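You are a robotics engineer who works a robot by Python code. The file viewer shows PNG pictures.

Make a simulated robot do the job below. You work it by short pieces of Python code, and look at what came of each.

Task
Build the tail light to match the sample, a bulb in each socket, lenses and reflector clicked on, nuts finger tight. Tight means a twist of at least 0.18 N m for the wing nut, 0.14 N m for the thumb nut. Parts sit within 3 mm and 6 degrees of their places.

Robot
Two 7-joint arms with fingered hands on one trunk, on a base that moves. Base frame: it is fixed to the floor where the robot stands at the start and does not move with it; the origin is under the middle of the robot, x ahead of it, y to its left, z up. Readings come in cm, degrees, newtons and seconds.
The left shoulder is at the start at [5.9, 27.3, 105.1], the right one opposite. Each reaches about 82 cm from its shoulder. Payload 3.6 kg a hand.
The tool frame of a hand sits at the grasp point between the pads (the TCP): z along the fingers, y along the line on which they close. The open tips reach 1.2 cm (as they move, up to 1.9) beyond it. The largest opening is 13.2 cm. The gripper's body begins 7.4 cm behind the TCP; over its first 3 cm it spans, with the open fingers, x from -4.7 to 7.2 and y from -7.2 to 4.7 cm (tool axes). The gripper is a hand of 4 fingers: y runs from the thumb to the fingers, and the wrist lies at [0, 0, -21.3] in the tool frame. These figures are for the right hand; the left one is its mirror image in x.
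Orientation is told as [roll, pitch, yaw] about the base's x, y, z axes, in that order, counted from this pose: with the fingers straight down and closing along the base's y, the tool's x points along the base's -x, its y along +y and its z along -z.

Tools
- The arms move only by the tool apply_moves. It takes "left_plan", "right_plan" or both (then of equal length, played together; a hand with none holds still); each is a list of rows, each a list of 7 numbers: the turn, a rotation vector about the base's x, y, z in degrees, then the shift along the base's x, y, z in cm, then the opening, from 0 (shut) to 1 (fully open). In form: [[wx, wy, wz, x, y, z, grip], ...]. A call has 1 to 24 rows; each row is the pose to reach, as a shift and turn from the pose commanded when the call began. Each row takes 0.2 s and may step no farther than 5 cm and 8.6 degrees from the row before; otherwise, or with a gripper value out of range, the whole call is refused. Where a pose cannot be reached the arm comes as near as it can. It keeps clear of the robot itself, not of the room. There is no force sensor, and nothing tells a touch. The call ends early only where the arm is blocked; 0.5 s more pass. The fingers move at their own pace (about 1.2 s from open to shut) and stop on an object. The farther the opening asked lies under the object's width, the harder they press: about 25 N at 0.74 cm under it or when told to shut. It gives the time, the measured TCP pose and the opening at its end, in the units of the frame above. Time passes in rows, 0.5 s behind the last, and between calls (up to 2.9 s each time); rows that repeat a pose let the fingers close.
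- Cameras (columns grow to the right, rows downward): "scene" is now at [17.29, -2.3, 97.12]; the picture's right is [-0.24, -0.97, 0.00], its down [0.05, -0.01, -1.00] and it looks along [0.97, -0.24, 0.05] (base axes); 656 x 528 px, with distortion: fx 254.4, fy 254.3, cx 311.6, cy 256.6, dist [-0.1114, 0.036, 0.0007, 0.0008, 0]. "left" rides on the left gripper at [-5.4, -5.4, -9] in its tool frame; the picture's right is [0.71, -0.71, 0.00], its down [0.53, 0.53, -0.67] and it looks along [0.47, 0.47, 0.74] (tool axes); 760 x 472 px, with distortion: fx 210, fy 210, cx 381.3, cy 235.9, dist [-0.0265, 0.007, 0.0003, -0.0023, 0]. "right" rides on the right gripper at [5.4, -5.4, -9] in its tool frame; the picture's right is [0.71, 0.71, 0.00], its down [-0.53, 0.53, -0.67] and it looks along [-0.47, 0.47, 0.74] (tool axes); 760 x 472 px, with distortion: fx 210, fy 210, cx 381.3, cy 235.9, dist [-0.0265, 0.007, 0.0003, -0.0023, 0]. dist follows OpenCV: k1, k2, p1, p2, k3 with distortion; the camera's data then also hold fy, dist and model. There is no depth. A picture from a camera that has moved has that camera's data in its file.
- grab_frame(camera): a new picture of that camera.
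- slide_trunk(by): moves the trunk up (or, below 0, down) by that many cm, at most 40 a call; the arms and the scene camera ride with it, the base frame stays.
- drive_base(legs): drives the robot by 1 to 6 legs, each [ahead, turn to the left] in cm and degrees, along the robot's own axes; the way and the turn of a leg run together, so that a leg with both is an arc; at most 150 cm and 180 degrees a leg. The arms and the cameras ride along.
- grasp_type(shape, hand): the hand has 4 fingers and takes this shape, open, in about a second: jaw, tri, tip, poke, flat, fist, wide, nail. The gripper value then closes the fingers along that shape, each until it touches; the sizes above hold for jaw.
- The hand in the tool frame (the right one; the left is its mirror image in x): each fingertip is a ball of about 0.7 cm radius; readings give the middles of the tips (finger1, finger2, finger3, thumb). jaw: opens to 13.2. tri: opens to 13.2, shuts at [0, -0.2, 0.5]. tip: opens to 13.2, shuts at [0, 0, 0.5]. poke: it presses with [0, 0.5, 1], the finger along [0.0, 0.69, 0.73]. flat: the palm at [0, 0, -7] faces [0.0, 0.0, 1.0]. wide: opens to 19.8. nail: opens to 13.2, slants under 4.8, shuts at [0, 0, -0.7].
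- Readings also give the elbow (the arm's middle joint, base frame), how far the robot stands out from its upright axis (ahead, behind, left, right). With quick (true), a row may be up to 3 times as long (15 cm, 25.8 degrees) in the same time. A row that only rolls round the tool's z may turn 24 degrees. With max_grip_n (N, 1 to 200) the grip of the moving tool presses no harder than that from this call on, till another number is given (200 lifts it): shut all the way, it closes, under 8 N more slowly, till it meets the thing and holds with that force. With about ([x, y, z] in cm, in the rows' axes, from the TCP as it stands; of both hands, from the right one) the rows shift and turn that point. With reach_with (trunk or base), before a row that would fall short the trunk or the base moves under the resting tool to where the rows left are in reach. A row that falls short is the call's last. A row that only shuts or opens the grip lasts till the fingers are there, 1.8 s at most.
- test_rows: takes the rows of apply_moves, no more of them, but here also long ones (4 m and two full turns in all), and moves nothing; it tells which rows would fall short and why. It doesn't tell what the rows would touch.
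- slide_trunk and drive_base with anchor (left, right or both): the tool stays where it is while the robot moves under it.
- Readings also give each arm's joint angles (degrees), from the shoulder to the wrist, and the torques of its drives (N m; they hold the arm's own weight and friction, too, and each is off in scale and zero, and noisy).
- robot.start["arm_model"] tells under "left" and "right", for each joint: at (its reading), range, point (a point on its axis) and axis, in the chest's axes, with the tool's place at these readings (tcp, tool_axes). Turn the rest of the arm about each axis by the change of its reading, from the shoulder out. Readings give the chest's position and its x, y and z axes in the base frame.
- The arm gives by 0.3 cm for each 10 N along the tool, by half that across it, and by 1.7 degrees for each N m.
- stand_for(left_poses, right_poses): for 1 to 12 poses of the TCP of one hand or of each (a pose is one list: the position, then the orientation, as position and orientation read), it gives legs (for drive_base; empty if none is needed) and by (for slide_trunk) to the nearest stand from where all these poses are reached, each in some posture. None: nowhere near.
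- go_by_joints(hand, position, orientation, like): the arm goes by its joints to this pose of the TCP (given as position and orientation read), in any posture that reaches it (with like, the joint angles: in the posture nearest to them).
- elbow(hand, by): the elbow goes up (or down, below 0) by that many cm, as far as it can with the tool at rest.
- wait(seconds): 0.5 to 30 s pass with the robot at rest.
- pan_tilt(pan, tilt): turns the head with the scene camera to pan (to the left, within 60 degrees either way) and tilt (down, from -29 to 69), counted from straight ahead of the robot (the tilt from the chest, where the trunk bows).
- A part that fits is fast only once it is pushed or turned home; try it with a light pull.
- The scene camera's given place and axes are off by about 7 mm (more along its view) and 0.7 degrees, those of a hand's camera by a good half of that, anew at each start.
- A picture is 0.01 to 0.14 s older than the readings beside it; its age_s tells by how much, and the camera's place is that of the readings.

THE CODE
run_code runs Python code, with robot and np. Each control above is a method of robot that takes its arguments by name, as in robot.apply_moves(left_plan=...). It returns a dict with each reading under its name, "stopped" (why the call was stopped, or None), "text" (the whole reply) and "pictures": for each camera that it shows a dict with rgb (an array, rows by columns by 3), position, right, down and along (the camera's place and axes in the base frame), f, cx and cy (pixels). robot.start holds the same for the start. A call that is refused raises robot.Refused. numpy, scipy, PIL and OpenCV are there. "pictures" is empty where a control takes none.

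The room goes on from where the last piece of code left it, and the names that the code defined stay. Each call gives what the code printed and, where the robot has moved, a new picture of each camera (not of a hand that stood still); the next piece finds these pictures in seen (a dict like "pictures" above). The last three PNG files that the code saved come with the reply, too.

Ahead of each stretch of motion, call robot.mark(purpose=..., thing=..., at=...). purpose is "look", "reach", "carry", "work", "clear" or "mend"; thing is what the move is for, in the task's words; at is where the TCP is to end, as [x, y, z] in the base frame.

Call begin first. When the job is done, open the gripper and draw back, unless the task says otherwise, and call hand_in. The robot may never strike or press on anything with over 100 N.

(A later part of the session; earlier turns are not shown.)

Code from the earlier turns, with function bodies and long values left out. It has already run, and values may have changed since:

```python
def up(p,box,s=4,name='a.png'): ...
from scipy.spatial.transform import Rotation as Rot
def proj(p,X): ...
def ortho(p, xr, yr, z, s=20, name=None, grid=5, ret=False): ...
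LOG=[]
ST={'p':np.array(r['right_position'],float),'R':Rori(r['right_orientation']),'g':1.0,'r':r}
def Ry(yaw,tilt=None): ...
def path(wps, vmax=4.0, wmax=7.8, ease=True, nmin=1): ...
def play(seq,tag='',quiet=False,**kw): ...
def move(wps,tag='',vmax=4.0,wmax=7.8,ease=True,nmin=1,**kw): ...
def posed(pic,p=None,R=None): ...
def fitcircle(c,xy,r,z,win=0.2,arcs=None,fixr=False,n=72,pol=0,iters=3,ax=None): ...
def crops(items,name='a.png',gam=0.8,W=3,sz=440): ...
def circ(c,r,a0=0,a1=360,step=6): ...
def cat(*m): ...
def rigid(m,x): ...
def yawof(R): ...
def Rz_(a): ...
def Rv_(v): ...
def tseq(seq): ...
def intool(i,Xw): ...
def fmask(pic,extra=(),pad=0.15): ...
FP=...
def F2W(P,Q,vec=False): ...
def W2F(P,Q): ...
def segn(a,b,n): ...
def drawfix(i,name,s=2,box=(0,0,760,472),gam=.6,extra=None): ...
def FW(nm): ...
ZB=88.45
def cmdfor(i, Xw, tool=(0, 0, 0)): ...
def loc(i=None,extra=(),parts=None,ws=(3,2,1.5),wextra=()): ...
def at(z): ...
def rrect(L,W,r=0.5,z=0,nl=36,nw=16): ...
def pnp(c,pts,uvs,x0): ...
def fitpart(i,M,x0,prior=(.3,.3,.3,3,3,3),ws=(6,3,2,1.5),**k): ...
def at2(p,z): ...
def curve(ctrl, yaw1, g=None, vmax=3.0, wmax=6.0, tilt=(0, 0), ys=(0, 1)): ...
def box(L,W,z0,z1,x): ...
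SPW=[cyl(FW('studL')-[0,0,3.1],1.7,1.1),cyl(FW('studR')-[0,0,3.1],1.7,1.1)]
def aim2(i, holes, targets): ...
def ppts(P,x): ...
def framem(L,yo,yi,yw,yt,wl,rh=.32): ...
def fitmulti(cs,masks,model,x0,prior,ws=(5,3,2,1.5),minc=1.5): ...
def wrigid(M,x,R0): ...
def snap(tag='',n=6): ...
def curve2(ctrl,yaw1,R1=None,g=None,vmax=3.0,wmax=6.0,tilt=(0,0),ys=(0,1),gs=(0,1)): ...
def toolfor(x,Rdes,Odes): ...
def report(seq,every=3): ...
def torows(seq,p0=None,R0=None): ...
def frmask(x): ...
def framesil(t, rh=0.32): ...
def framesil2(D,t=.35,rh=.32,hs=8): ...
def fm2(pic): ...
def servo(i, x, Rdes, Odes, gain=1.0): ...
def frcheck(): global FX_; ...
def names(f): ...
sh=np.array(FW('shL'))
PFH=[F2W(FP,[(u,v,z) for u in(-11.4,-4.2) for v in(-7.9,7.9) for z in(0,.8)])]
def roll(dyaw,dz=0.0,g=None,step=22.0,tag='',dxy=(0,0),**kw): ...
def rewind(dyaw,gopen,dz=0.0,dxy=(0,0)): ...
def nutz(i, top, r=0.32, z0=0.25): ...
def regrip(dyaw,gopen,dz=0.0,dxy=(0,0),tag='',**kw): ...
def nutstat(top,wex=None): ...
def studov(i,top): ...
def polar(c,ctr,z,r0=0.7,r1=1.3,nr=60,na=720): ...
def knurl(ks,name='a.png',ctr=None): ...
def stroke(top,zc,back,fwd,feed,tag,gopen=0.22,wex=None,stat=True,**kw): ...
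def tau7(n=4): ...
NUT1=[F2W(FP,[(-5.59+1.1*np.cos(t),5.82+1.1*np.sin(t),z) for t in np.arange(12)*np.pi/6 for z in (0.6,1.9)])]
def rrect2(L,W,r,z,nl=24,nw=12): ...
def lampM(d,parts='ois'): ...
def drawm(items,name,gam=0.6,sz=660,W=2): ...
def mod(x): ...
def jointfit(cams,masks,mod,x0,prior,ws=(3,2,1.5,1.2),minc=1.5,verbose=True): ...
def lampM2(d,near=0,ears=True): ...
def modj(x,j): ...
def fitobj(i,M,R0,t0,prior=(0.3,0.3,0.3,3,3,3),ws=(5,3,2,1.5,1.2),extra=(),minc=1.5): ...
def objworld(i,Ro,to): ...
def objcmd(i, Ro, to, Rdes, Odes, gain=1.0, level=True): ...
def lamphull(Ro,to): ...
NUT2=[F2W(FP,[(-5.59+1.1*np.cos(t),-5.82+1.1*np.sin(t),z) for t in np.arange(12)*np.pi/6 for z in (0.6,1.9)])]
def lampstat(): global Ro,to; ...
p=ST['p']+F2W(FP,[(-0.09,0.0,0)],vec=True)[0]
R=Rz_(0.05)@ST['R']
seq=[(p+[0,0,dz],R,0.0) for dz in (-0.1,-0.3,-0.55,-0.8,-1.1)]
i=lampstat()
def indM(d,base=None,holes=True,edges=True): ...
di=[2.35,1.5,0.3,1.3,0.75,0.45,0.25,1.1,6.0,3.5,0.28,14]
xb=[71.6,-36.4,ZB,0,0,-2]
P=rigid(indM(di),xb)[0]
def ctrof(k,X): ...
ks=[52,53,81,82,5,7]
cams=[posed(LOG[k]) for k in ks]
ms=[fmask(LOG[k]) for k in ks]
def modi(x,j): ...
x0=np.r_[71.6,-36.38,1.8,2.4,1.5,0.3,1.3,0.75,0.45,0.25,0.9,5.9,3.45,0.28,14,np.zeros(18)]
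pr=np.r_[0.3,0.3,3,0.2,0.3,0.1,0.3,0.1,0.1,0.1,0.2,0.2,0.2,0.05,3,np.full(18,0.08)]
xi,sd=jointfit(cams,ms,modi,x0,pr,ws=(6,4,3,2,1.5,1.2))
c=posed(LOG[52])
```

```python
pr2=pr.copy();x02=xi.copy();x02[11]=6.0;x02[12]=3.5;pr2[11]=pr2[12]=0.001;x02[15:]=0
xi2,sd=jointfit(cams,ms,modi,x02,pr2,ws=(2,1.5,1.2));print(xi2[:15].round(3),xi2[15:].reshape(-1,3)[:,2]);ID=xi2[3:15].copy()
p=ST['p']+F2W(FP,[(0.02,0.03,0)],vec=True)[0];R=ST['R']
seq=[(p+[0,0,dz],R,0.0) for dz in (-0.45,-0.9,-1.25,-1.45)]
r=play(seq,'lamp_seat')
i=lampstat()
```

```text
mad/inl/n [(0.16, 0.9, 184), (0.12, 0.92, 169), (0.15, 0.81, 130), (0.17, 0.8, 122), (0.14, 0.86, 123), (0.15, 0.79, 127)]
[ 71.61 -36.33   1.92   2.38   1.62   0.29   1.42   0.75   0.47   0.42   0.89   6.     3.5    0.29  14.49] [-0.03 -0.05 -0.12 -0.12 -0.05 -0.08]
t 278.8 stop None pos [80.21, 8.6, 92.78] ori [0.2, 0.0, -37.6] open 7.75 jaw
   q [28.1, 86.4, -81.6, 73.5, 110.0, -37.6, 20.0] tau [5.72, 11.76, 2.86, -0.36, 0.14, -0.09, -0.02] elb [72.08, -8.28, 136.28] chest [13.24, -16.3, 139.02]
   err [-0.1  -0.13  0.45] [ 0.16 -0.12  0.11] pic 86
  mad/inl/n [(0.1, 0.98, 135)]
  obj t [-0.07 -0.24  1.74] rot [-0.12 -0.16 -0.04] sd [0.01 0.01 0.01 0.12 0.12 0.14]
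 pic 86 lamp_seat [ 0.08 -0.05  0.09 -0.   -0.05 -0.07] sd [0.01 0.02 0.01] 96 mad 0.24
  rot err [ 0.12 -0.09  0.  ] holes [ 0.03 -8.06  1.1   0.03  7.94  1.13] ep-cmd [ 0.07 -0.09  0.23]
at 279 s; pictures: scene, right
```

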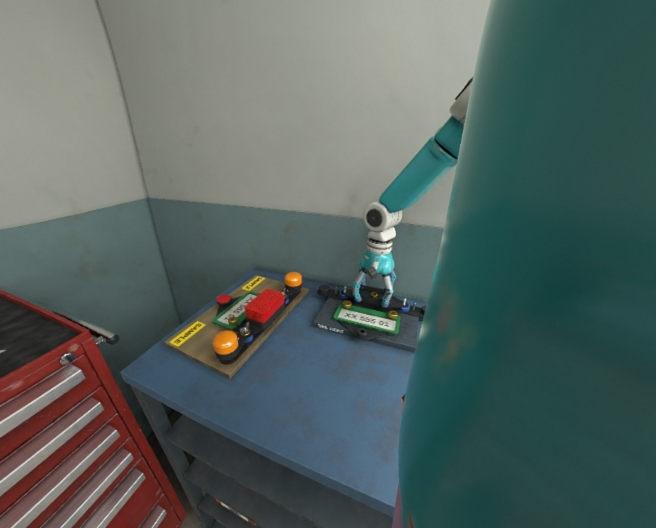

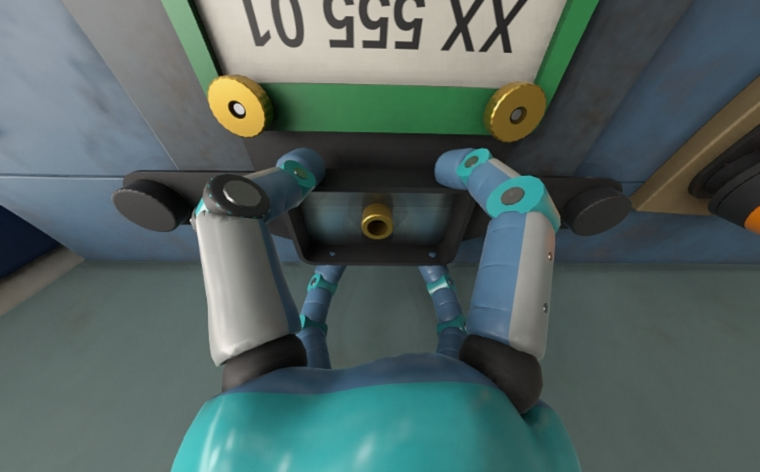

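```python
p0=ST['p'].copy();R0=ST['R'].copy();pt=np.array([71.57,-36.35,93.8])
y0=yawof(R0)
sv=dict(ST)
pre=[(p0+[0,0,0.12],R0,0.71),(p0+[0,0,0.9],R0,0.71),(p0+[0,0,2.6],R0,0.71)]
ST.update(p=pre[-1][0].copy(),g=0.71)
s2=curve2([p0+np.array([-2,-2,8]),np.array([64,-10,100]),np.array([66,-30,99]),pt+np.array([0,0,3]),pt],136.9-y0,R1=Ry(136.9),g=0.45,vmax=4.2,wmax=8.2,ys=(0.03,0.98),gs=(0.2,0.9))
ST.update(sv)
seq=pre+s2
report(seq,3)
ok=tseq(seq) and len(s2)<=24
print(ok,len(s2))
if ok:
    robot.mark(purpose='clear',thing='lamp housing',at=[float(v) for v in seq[2][0]])
    r=play([(p0+[0,0,0.1],R0,0.65)]+seq[:3],'lamp_rel')
    i=len(LOG)-1
    up(LOG[i],(130,100,630,300),3,'a.png')
```

```text
rows 26 test True maxstep [ 5.  3. 11.  6. 30.  5. 19.] wall [39.1 48.3] ikerr 0.01
[[  28.   85.  -82.   72.  110.  -38.   20.    0.   72.   -8.  136.]
 [  29.   92.  -82.   81.  108.  -38.   21.    0.   72.   -9.  139.]
 [  26.  102.  -83.   99.  100.  -32.    8.    0.   72.  -12.  144.]
 [  20.  110.  -88.  115.   82.  -21.    1.    0.   72.  -15.  147.]
 [  15.  114. -100.  123.   29.  -11.   23.    0.   71.  -16.  149.]
 [  24.  112. -127.  122.  -49.  -15.   69.    0.   71.  -17.  148.]
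 [  16.  104. -134.  115.  -74.  -29.   68.    0.   72.  -16.  144.]
 [   9.   96. -137.  105.  -80.  -39.   54.    0.   73.  -17.  140.]
 [   6.   90. -138.   99.  -81.  -43.   34.    0.   73.  -17.  137.]
 [   6.   89. -138.   97.  -80.  -43.   31.    0.   73.  -17.  136.]]
True 23
t 280.7 stop None pos [80.42, 8.66, 95.26] ori [0.2, 0.0, -37.6] open 9.19 jaw
   q [29.1, 90.3, -80.9, 77.6, 109.3, -39.3, 21.5] tau [4.84, 12.34, 3.31, -1.48, 0.12, -0.16, -0.08] elb [72.39, -8.85, 138.36] chest [13.26, -16.28, 139.02]
   err [ 0.11 -0.07  0.33] [ 0.16 -0.12  0.11] pic 87
at 281 s; pictures: scene, right, a.png
```

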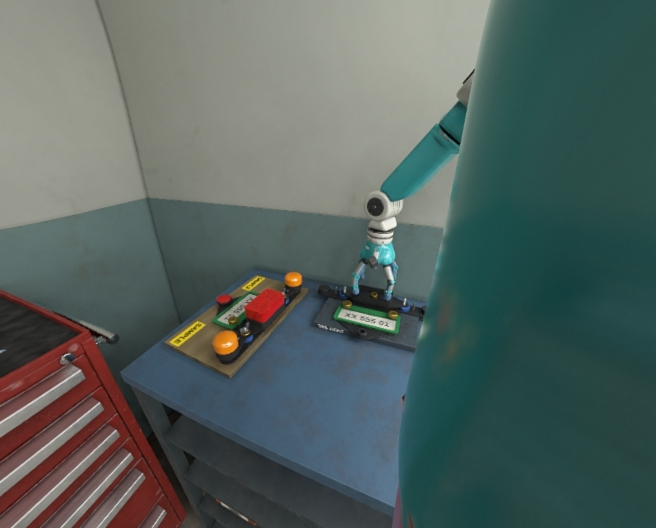

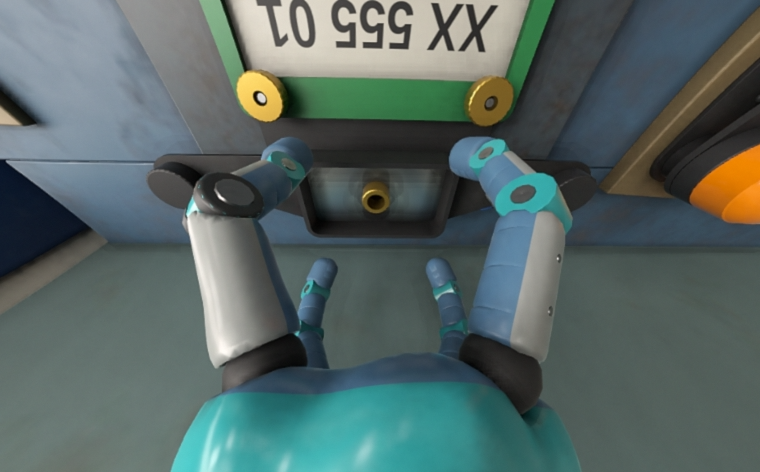

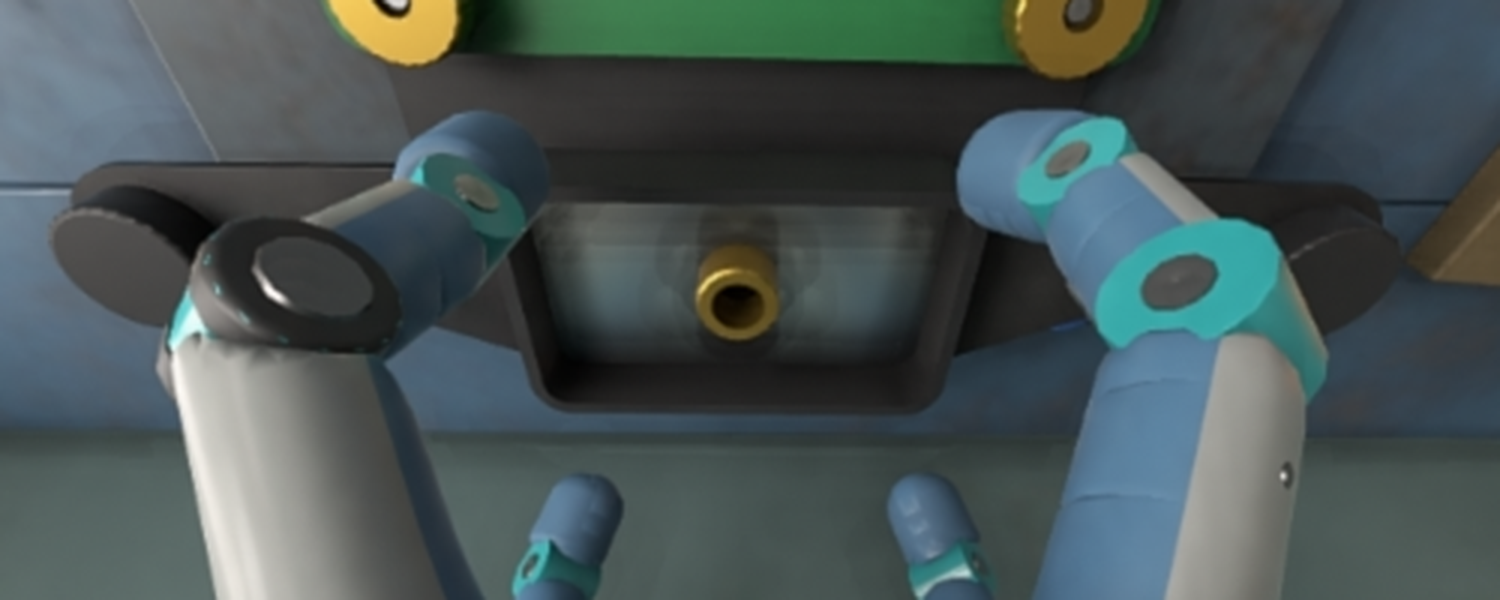

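```python
s2=curve2([p0+np.array([-2,-2,8]),np.array([60,-10,99]),np.array([63,-30,98]),pt+np.array([0,0,3]),pt],136.9-y0,R1=Ry(136.9),g=0.45,vmax=4.2,wmax=8.2,ys=(0.03,0.98),gs=(0.2,0.9))
report(s2,6)
assert tseq(s2) and len(s2)<=24
robot.mark(purpose='reach',thing='first indicator',at=[71.57,-36.35,90.2])
r=play(s2,'indB_hover')
i=len(LOG)-1
IM=indM(ID)
Ri=LOG[i]['eR'].T@Rz_(1.9);ti=intool(i,[71.57,-36.35,ZB])
Ri,ti=fitobj(i,IM,Ri,ti,prior=(0.3,0.3,0.15,0.3,0.3,2))
Rw,Ow=objworld(i,Ri,ti);print(Rot.from_matrix(Rw).as_rotvec(degrees=True),Ow)
drawm([(i,(381,140),140,[IM[0]@Rw.T+Ow])],'a.png',W=1,sz=900)
```

```text
rows 23 test True maxstep [ 3.  3.  5.  7. 23.  3. 12.] wall [39.1 47.5] ikerr 0.01
[[  29.   92.  -81.   81.  108.  -39.   22.    0.   72.   -9.  139.]
 [  19.  109.  -88.  117.   73.  -21.   11.    0.   72.  -15.  147.]
 [   5.  110. -108.  126.  -41.  -20.   61.    0.   72.  -17.  147.]
 [  -8.   98. -116.  107.  -80.  -34.   50.    0.   73.  -19.  141.]
 [  -9.   93. -117.   98.  -84.  -36.   30.    0.   73.  -19.  139.]]
t 285.8 stop None pos [71.58, -36.5, 94.22] ori [0.3, -0.1, 137.0] open 5.93 jaw
   q [-6.7, 93.0, -120.9, 98.2, -84.6, -37.4, 30.5] tau [-4.31, 12.52, -3.35, -0.09, 0.12, -0.04, -0.01] elb [72.51, -18.69, 138.62] chest [13.24, -16.33, 139.03]
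   err [ 0.01 -0.15  0.42] [-0.15  0.28  0.1 ] pic 88
  mad/inl/n [(0.12, 0.95, 176)]
  obj t [-0.07  0.01  5.56] rot [ 0.65 -0.71  0.32] sd [0.01 0.01 0.01 0.3  0.28 0.08]
[0.96 0.06 1.57] [ 71.5  -36.37  88.36]
at 286 s; pictures: scene, right, a.png
```

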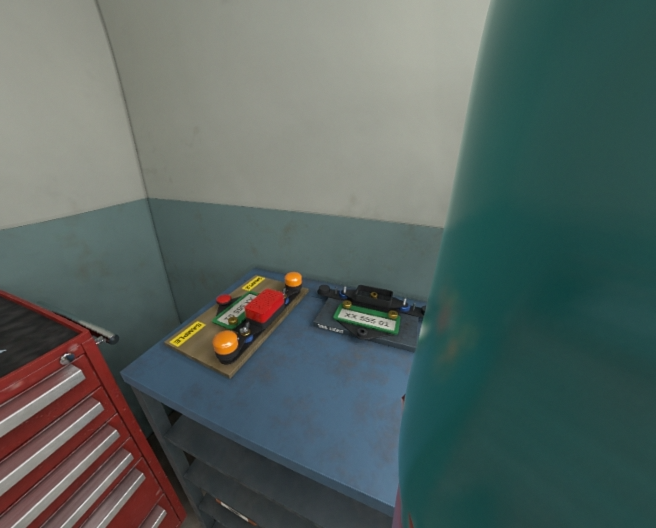

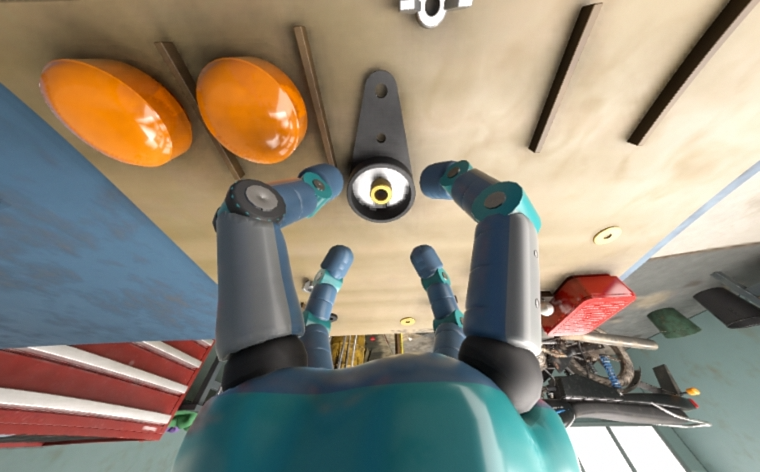

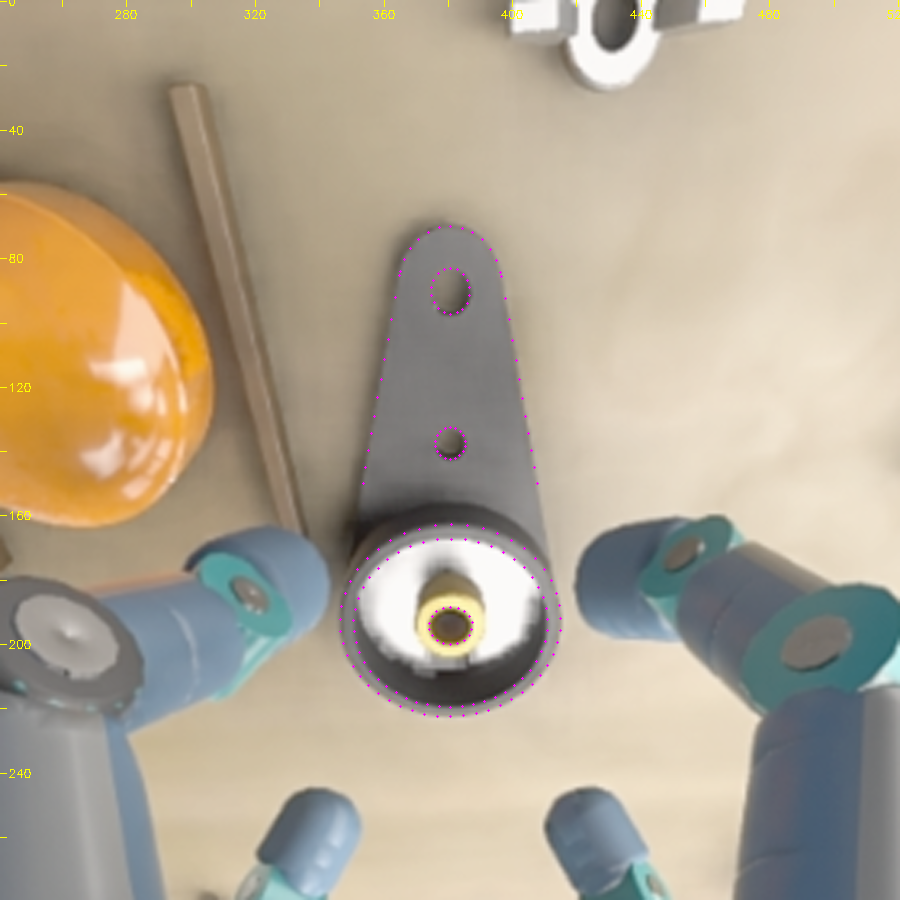

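```python
p=cmdfor(88,Ow,tool=(0,0,1.86));print(p)
R=Ry(136.7)
seq=path([(p,R,0.43)],vmax=1.6)
seq+= [(p.copy(),R.copy(),0.0)]
r=play(seq,'indB_grip',max_grip_n=8)
print(r['right_fingertips'])
i=len(LOG)-1
Ri,ti=fitobj(i,IM,LOG[i]['eR'].T@Rz_(1.7),np.array([0,0,1.86]),prior=(0.3,0.3,0.2,2,2,2))
Rw,Ow=objworld(i,Ri,ti);print(Rot.from_matrix(Rw).as_rotvec(degrees=True),Ow)
drawm([(i,(381,170),130,[IM[0]@Rw.T+Ow])],'a.png',W=1,sz=900)
```

```text
[ 71.49 -36.32  90.1 ]
t 288.7 stop None pos [71.64, -36.51, 90.38] ori [0.2, 0.0, 136.9] open 4.52 jaw
   q [-7.5, 86.8, -119.1, 92.4, -81.6, -36.5, 30.8] tau [-3.31, 12.07, -3.14, -0.08, 0.01, 0.02, 0.01] elb [72.26, -19.29, 135.38] chest [13.24, -16.33, 139.03]
   err [ 0.15 -0.19  0.28] [-0.15  0.14  0.2 ] pic 89
[[2.94, -0.03, 0.5], [0.02, 2.78, 0.55], [-2.89, 0.05, 0.52], [0.0, -3.0, 0.45]]
  mad/inl/n [(0.2, 0.9, 143)]
  obj t [-0.02 -0.09  1.71] rot [ 0.46 -0.61 -1.18] sd [0.01 0.01 0.01 0.35 0.4  0.1 ]
[0.76 0.12 2.88] [ 71.62 -36.31  88.47]
at 289 s; pictures: scene, right, a.png
```

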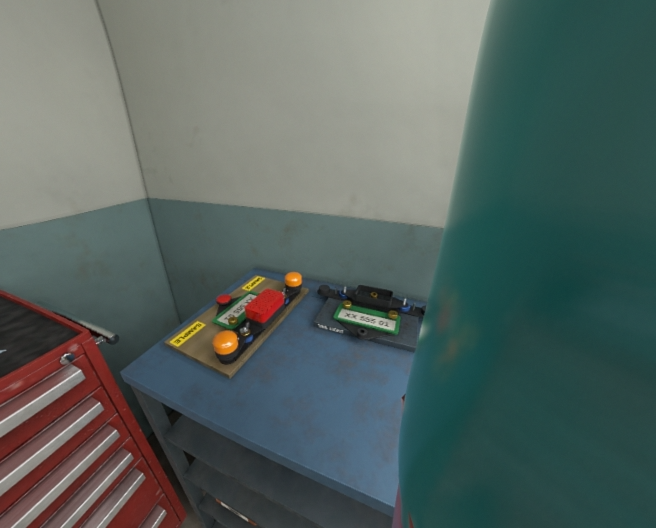

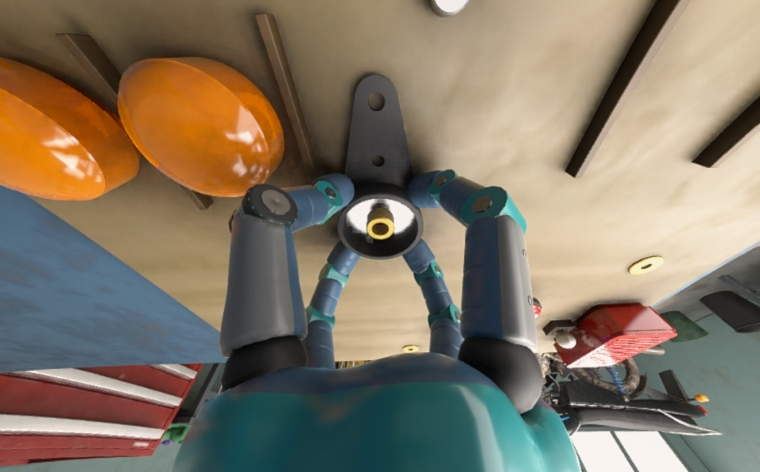

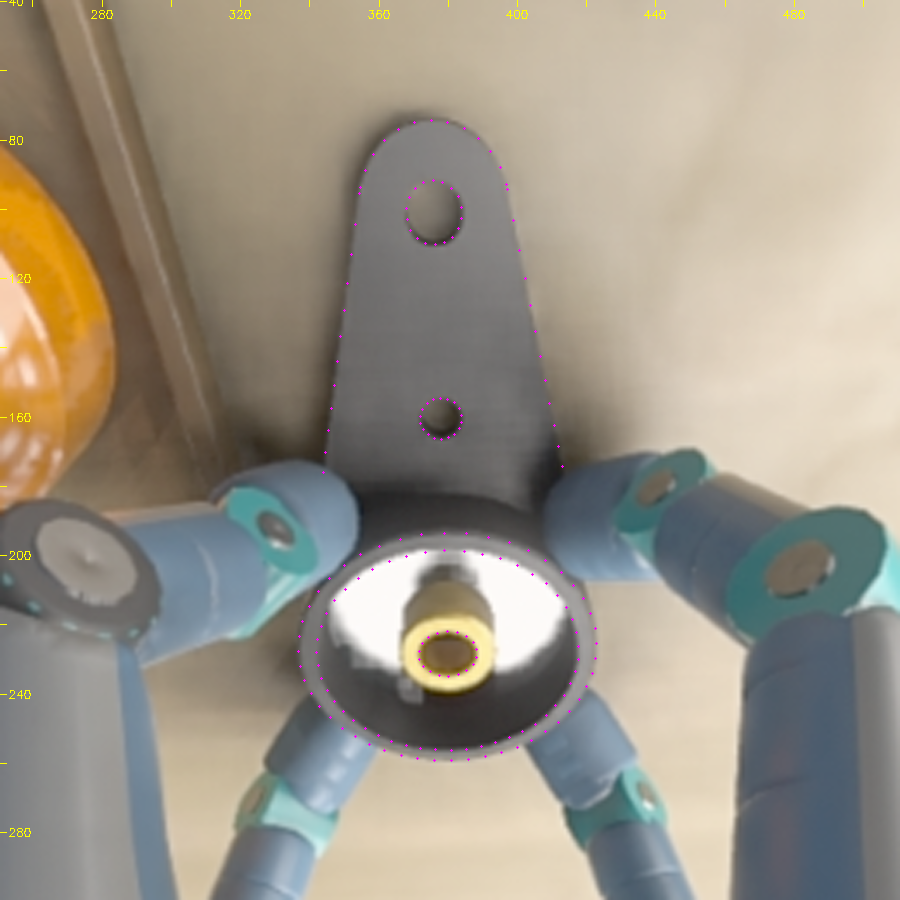

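```python
p0=ST['p'].copy();R0=ST['R'].copy();y0=yawof(R0)
Rdes=Rz_(6.22-90);Od=F2W(FP,[(0,14,3.12+1.0)])[0]
y1=yawof(Rdes@Ri.T);R1=Ry(y1);p1=Od-R1@ti;print(p1,y1)
sv=dict(ST)
pre=[(p0+[0,0,0.5],R0,0.0),(p0+[0,0,1.8],R0,0.0)]
ST.update(p=pre[-1][0].copy())
s2=curve2([p0+np.array([-1,1,9]),np.array([60,-15,99]),np.array([66,16,100]),p1+np.array([0,0,3]),p1],y1-y0,R1=R1,g=0.0,vmax=3.7,wmax=6.5,ys=(0.1,0.85))
ST.update(sv);seq=pre+s2;report(seq,3)
ok=tseq(seq) and len(seq)<=24
def indhull(Ri,ti):
    a=np.array([(2.45*np.cos(t),2.45*np.sin(t),z) for t in np.arange(12)*np.pi/6 for z in(0,1.65)])
    b=np.array([(u,v,z) for u,v in((0.6,-2.4),(0.6,2.4),(6.9,-0.85),(6.9,0.85)) for z in(0,0.45)])
    return [a@Ri.T+ti,b@Ri.T+ti]
LAMPW=lamphull(Rz_(6.22-90),F2W(FP,[(0,0,1.05)])[0])
WEX=SPW+PFH+NUT1+NUT2+LAMPW
def indstat(Y):
    global Ri,ti
    i=len(LOG)-1
    Ri,ti=fitobj(i,IM,Ri,ti,prior=(0.2,0.2,0.2,1.5,1.5,2))
    loc(i,extra=indhull(Ri,ti),wextra=WEX)
    Rw,Ow=objworld(i,Ri,ti)
    print('  rot err',Rot.from_matrix(Rw@Rdes.T).as_rotvec(degrees=True),'holes',W2F(FP,np.array([[6,0,0],[3.5,0,0],[0,0,0]])@Rw.T+Ow).round(3).tolist(),'ep-cmd',LOG[i]['ep']-LOG[i]['cp0'])
    return i
if ok:
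    robot.mark(purpose='carry',thing='first indicator',at=[float(p1[0]),float(p1[1]),92.8])
    r=play(seq,'indB_over')
    i=indstat(14)
    drawfix(i,'a.png',s=2)
```

```text
[78.65 22.41 95.52] 50.14357973301396
rows 22 test True maxstep [ 5.  6.  5. 12. 26.  5. 18.] wall [44.2 48.1] ikerr 0.01
[[  -7.   87. -119.   93.  -81.  -36.   30.    0.   72.  -19.  135.]
 [  -3.   98. -119.  107.  -78.  -33.   24.    0.   73.  -18.  141.]
 [   9.  109. -114.  123.  -49.  -19.   13.    0.   72.  -17.  147.]
 [  18.  112. -102.  128.   22.  -17.  -35.    0.   72.  -16.  148.]
 [  28.  107.  -92.  122.   65.  -28.  -57.    0.   72.  -14.  146.]
 [  37.   98.  -86.  106.   86.  -39.  -59.    0.   72.  -10.  143.]
 [  43.   85.  -82.   80.   99.  -49.  -59.    0.   71.   -5.  138.]
 [  44.   70.  -80.   50.  107.  -55.  -68.    0.   68.    0.  133.]]
t 293.6 stop None pos [78.47, 22.29, 95.77] ori [0.0, 0.0, 49.9] open 4.4 jaw
   q [43.3, 71.9, -78.3, 53.0, 106.0, -55.4, -66.9] tau [8.88, 11.57, 3.15, -0.92, -0.1, 0.0, 0.01] elb [68.68, 0.09, 133.0] chest [13.16, -16.31, 138.98]
   err [-0.18 -0.12  0.25] [ 0.    0.   -0.24] pic 90
  mad/inl/n [(0.18, 0.89, 133)]
  obj t [-0.03 -0.08  1.73] rot [-0.42  1.19 -3.17] sd [0.01 0.01 0.01 0.37 0.41 0.1 ]
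numpy/_core/fromnumeric.py:3860: RuntimeWarning: Mean of empty slice.
  return _methods._mean(a, axis=axis, dtype=dtype,
numpy/_core/_methods.py:144: RuntimeWarning: invalid value encountered in scalar divide
  ret = ret.dtype.type(ret / rcount)
 pic 90 indB_over [0. 0. 0. 0. 0. 0.] sd [0.07 0.07 0.07] 0 mad nan
  rot err [-0.48  0.33  3.05] holes [[0.21, 7.985, 4.14], [0.076, 10.481, 4.121], [-0.11, 13.976, 4.095]] ep-cmd [-0.1  -0.05 -0.  ]
at 294 s; pictures: scene, right, a.png
```

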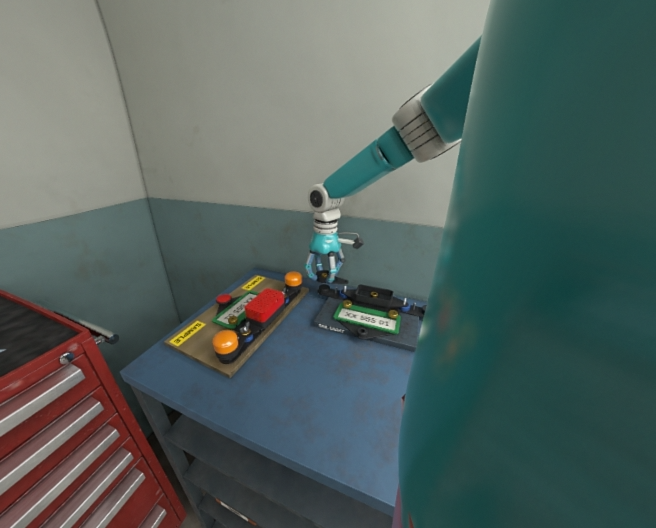

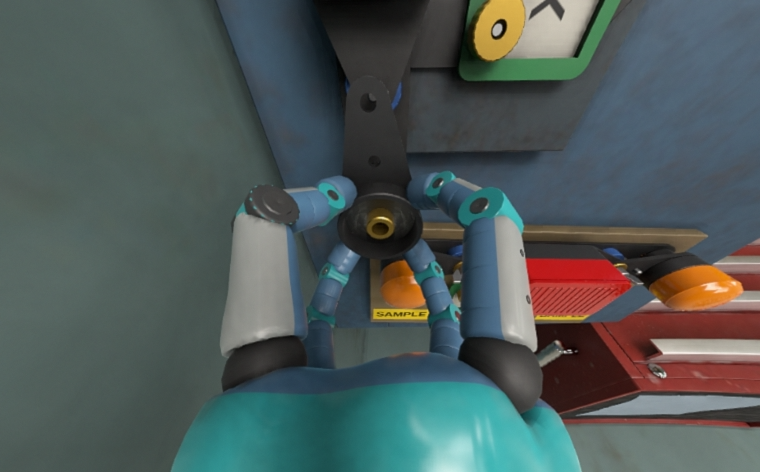

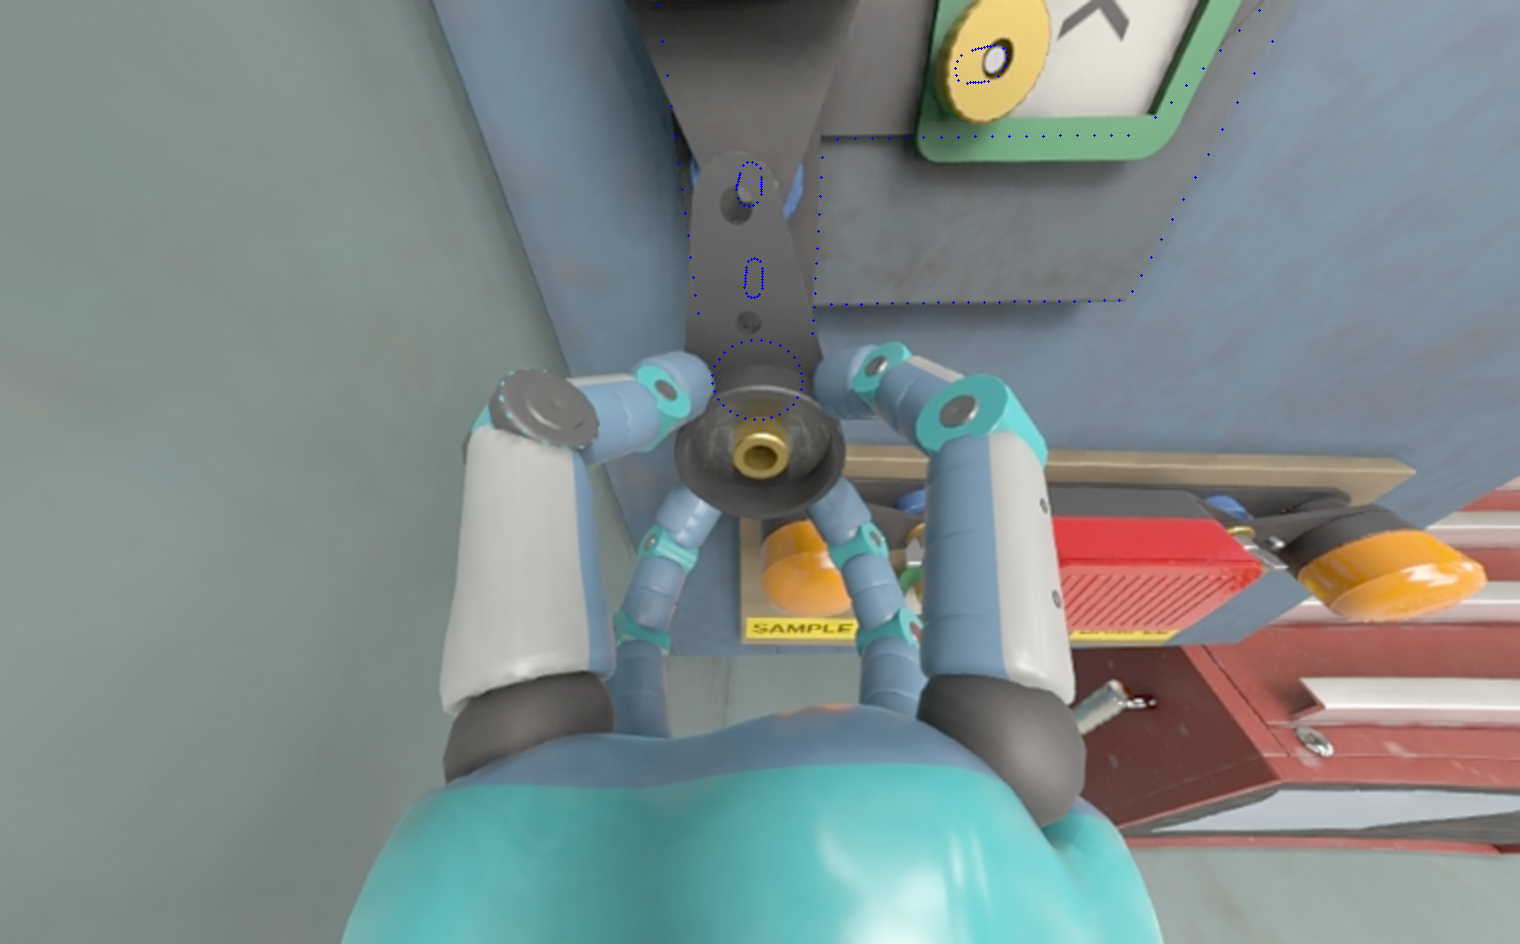

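```python
def tiles(poly_fn,us,zs):
    out=[]
    for u0,u1 in zip(us[:-1],us[1:]):
        out.append(F2W(FP,[(s*poly_fn(u),u,z) for u in (u0,u1) for s in(-1,1) for z in zs]))
    return out
LAMPW=tiles(lambda u:2.9,np.linspace(-4.9,4.9,8),(1.0,2.95))+tiles(lambda u:2.9-(abs(u)-4.4)*0.42,np.linspace(4.4,9.1,4),(1.0,1.4))+tiles(lambda u:2.9-(abs(u)-4.4)*0.42,np.linspace(-9.1,-4.4,4),(1.0,1.4))
PFT=[F2W(FP,[(u,v,z) for u in(-11.4,-4.2) for v in(v0,v0+2.0) for z in(0,.65)]) for v0 in np.arange(-7.7,7,1.915)]
WEX=SPW+PFT+NUT1+NUT2+LAMPW
_loc0=loc
def loc(i,extra=(),wextra=(),**k):
    c=posed(LOG[i]);keep=[]
    for H in wextra:
        D=np.array(H)-c['position'];z=D@c['along'];rr=np.linalg.norm(D,axis=1)
        if (z/rr).min()>0.3: keep.append(H)
    return _loc0(i,extra=extra,wextra=keep,**k)
i=indstat(14)
drawfix(i,'a.png',s=2)
def studfit(i,top,r=0.22):
    c=posed(LOG[i]);f=fitcircle(c,top[:2],r,top[2],win=0.12);return W2F(FP,np.array(f['c'])[None])[0],f['r']
c=posed(LOG[i]);f=fitcircle(c,sh[:2],0.32,89.69+1.82,win=0.12,pol=1);print(W2F(FP,np.array(f['c'])[None]))
stL=np.array(FW('studL'));Rw,Ow=objworld(i,Ri,ti)
crops([(LOG[i],proj(c,stL).ravel(),25,[studov(i,stL),proj(c,IM[0]@Rw.T+Ow)])],'b.png',gam=0.6,W=1,sz=700)
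```

```text
mad/inl/n [(0.18, 0.91, 134)]
  obj t [-0.02 -0.08  1.73] rot [-0.11  0.13 -0.02] sd [0.01 0.01 0.01 0.36 0.41 0.09]
 pic 90 indB_over [-0.04 -0.01  0.01 -0.01 -0.   -0.02] sd [0.02 0.02 0.03] 48 mad 0.21
  rot err [-0.52  0.51  3.05] holes [[0.168, 7.978, 4.155], [0.035, 10.474, 4.136], [-0.152, 13.969, 4.108]] ep-cmd [-0.14 -0.06  0.01]
[[-5.61  5.75  1.82]]
at 294 s; pictures: a.png, b.png
```

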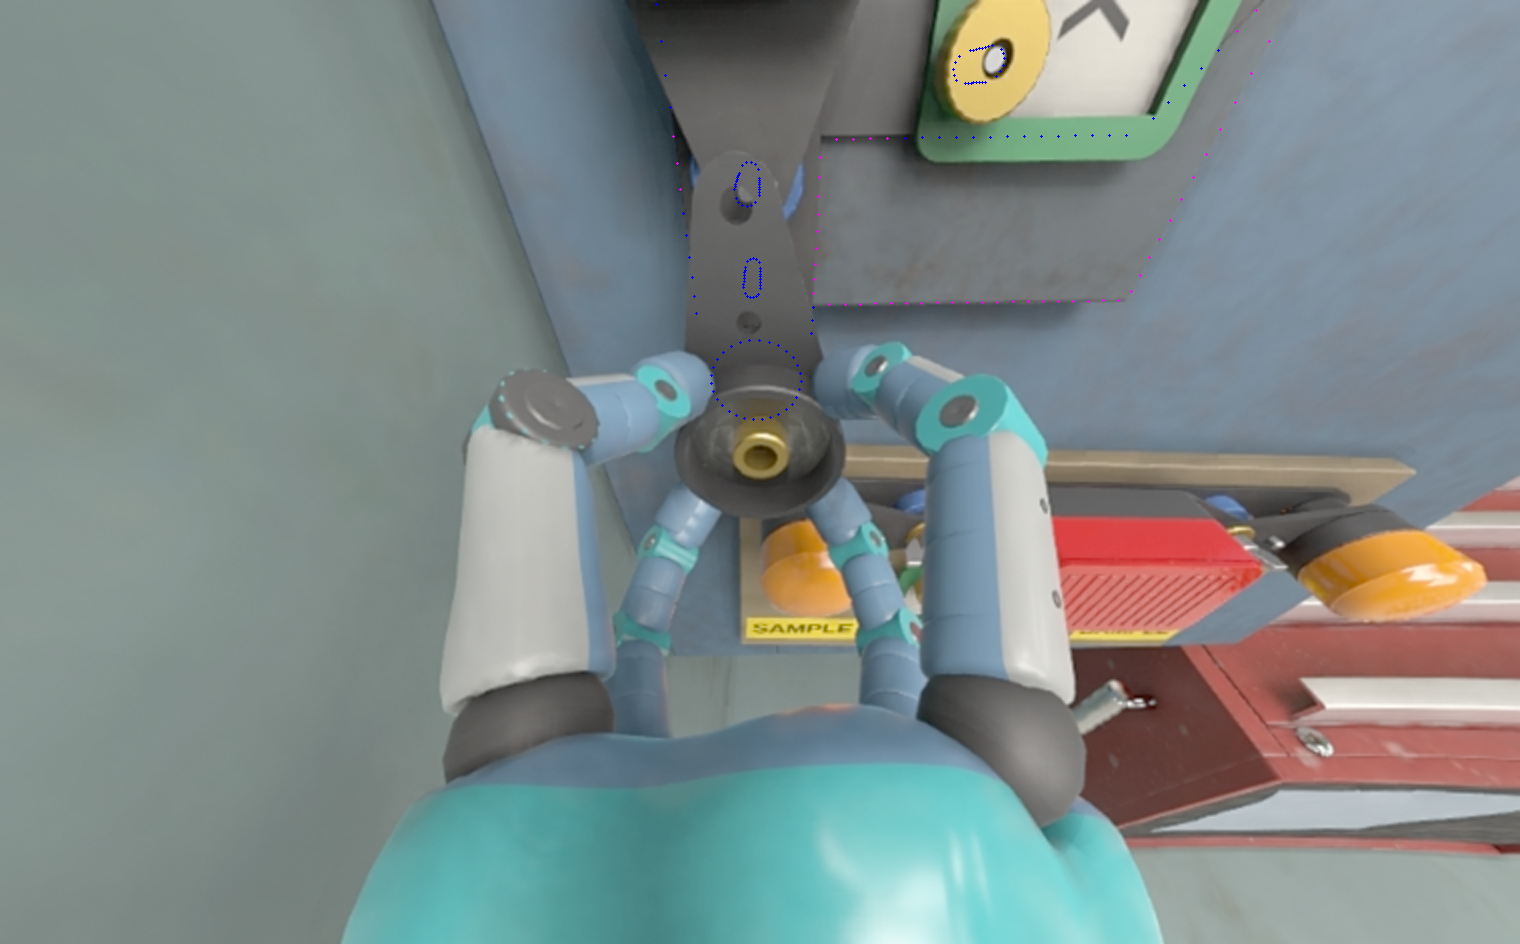

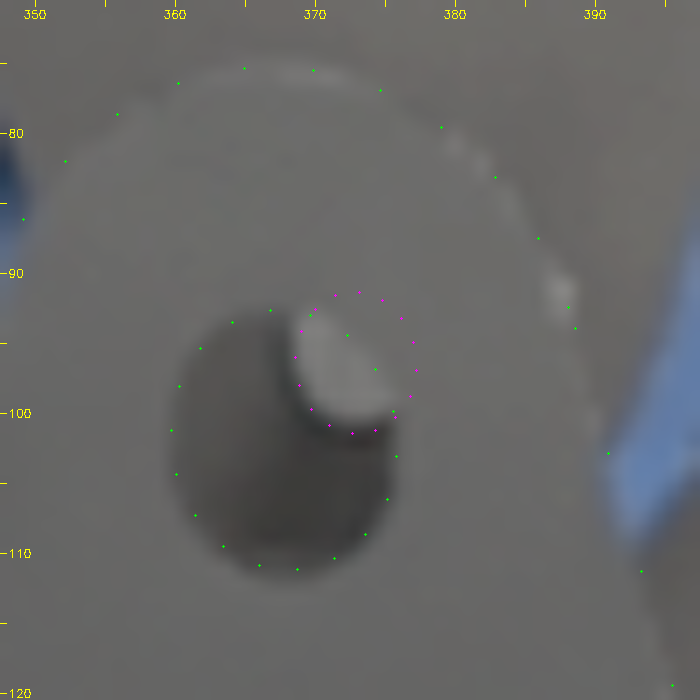

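```python
p,R=objcmd(90,Ri,ti,Rdes,F2W(FP,[(0,13.97,3.12+0.35)])[0],gain=0.95,level=False)
r=move([(p,R,0.0)],'indB_near',vmax=0.5)
i=indstat(14)
def holeview(i,top,name='b.png'):
    c=posed(LOG[i]);Rw,Ow=objworld(i,Ri,ti)
    pin=np.array(FW('pinL' if W2F(FP,top[None])[0][1]>0 else 'pinR'))
    crops([(LOG[i],proj(c,q).ravel(),22,[studov(i,q),proj(c,IM[0]@Rw.T+Ow)]) for q in (top,pin)],name,gam=0.6,W=2,sz=600)
holeview(i,stL)
```

```text
objcmd dp [ 0.15  0.02 -0.64] dR [-0.   -0.   -3.05]
t 294.5 stop None pos [78.59, 22.35, 95.04] ori [0.0, 0.2, 47.3] open 4.39 jaw
   q [43.0, 70.3, -78.1, 50.4, 106.4, -55.4, -65.6] tau [9.76, 11.03, 3.19, -1.43, -0.09, -0.02, 0.02] elb [68.36, 0.23, 132.06] chest [13.16, -16.3, 138.98]
   err [-0.2  -0.09  0.15] [-0.15  0.14  0.06] pic 91
  mad/inl/n [(0.17, 0.87, 134)]
  obj t [-0.03 -0.07  1.74] rot [-0.34 -0.22 -0.02] sd [0.01 0.01 0.01 0.35 0.41 0.09]
 pic 91 indB_near [-0.02 -0.06 -0.02  0.02 -0.04  0.04] sd [0.02 0.02 0.03] 48 mad 0.25
  rot err [-0.16  0.65  0.38] holes [[0.083, 7.959, 3.376], [0.066, 10.459, 3.372], [0.043, 13.959, 3.367]] ep-cmd [-0.08 -0.07 -0.09]
at 294 s; pictures: scene, right, b.png
```

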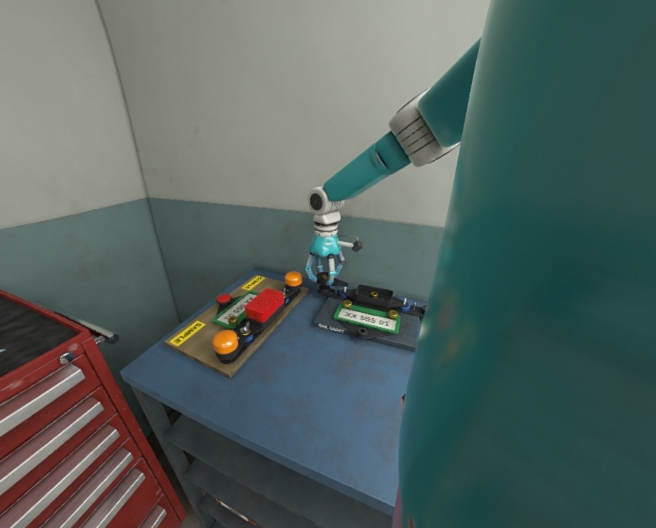

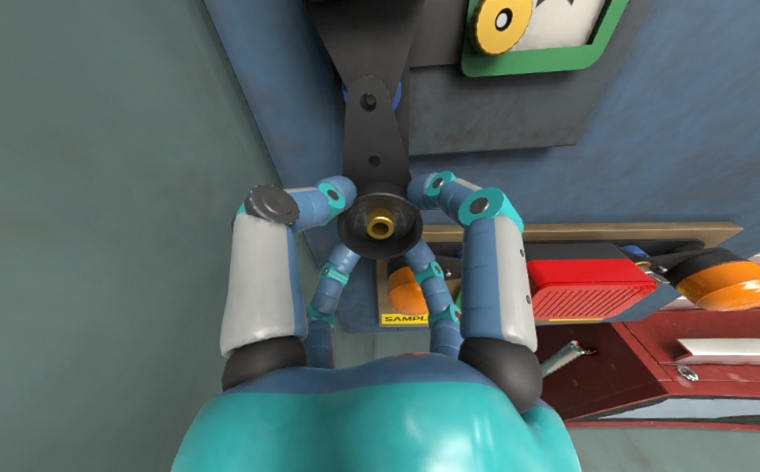

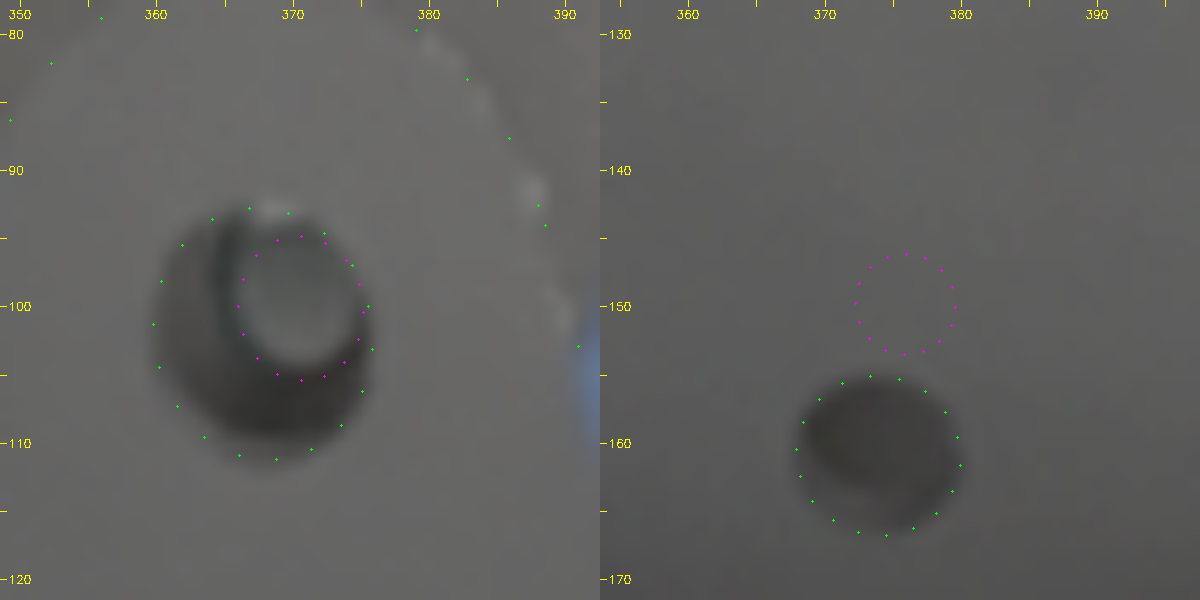

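```python
p=ST['p']+F2W(FP,[(-0.04,0.0,0)],vec=True)[0];R=Rz_(-0.35)@ST['R']
seq=[(p+[0,0,dz],R,0.0) for dz in (-0.1,-0.3,-0.6,-0.95)]
r=play(seq,'indB_in')
i=indstat(14)
holeview(i,stL)
```

```text
t 295.8 stop None pos [78.76, 22.36, 94.27] ori [-0.2, 0.1, 46.7] open 4.35 jaw
   q [42.5, 68.6, -77.8, 47.9, 106.6, -55.3, -66.1] tau [10.1, 11.3, 3.35, -0.98, -0.01, 0.14, -0.02] elb [68.24, 0.61, 131.24] chest [13.15, -16.32, 138.98]
   err [ 0.01 -0.07  0.33] [-0.21 -0.08 -0.19] pic 92
  mad/inl/n [(0.2, 0.87, 130)]
  obj t [-0.02 -0.07  1.75] rot [0.37 0.48 0.06] sd [0.01 0.01 0.01 0.4  0.45 0.1 ]
 pic 92 indB_in [-0.06 -0.06 -0.02 -0.01 -0.02  0.01] sd [0.02 0.02 0.03] 50 mad 0.20
  rot err [-0.82  0.62 -0.19] holes [[0.011, 7.981, 2.591], [0.019, 10.481, 2.559], [0.03, 13.981, 2.513]] ep-cmd [-0.06 -0.03  0.02]
at 296 s; pictures: scene, right, b.png
```

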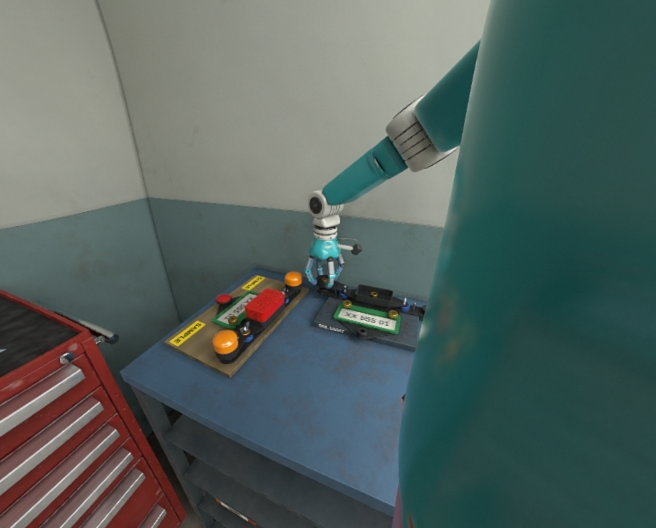

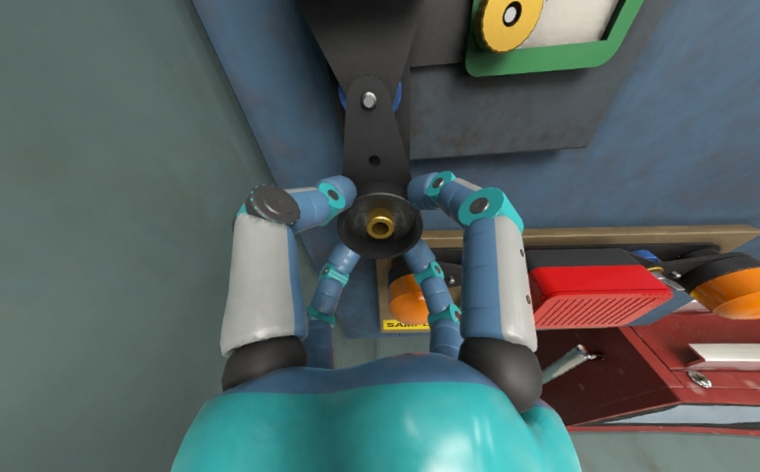

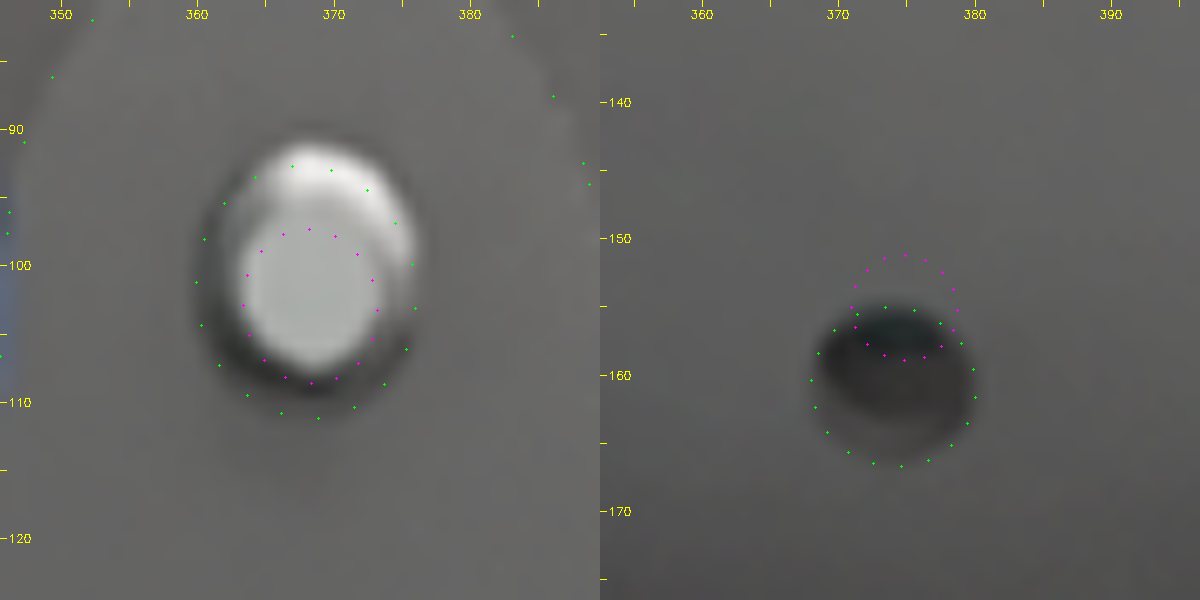

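```python
p=ST['p']+F2W(FP,[(-0.01,-0.01,0)],vec=True)[0];R=ST['R']
seq=[(p+[0,0,dz],R,0.0) for dz in (-0.2,-0.45,-0.75,-1.05,-1.25)]
r=play(seq,'indB_seat')
i=indstat(14)
holeview(i,stL)
```

```text
t 297.3 stop None pos [78.54, 22.41, 93.08] ori [-0.1, 0.1, 46.5] open 4.11 jaw
   q [41.7, 66.3, -77.3, 44.7, 107.0, -55.0, -67.6] tau [9.09, 11.34, 2.66, -1.4, -0.45, 0.6, -0.13] elb [67.35, 1.07, 130.39] chest [13.2, -16.32, 138.93]
   err [-0.2  -0.01  0.39] [-0.14 -0.   -0.39] pic 93
  mad/inl/n [(0.32, 0.75, 118)]
  obj t [ 0.07 -0.04  1.72] rot [ 0.98  0.02 -2.36] sd [0.01 0.01 0.01 0.39 0.4  0.1 ]
 pic 93 indB_seat [-0.05 -0.05  0.02 -0.01  0.01  0.04] sd [0.01 0.01 0.03] 48 mad 0.19
  rot err [-1.51 -0.01  1.89] holes [[0.033, 7.962, 1.541], [-0.049, 10.46, 1.475], [-0.165, 13.957, 1.383]] ep-cmd [-0.14 -0.02  0.11]
at 297 s; pictures: scene, right, b.png
```

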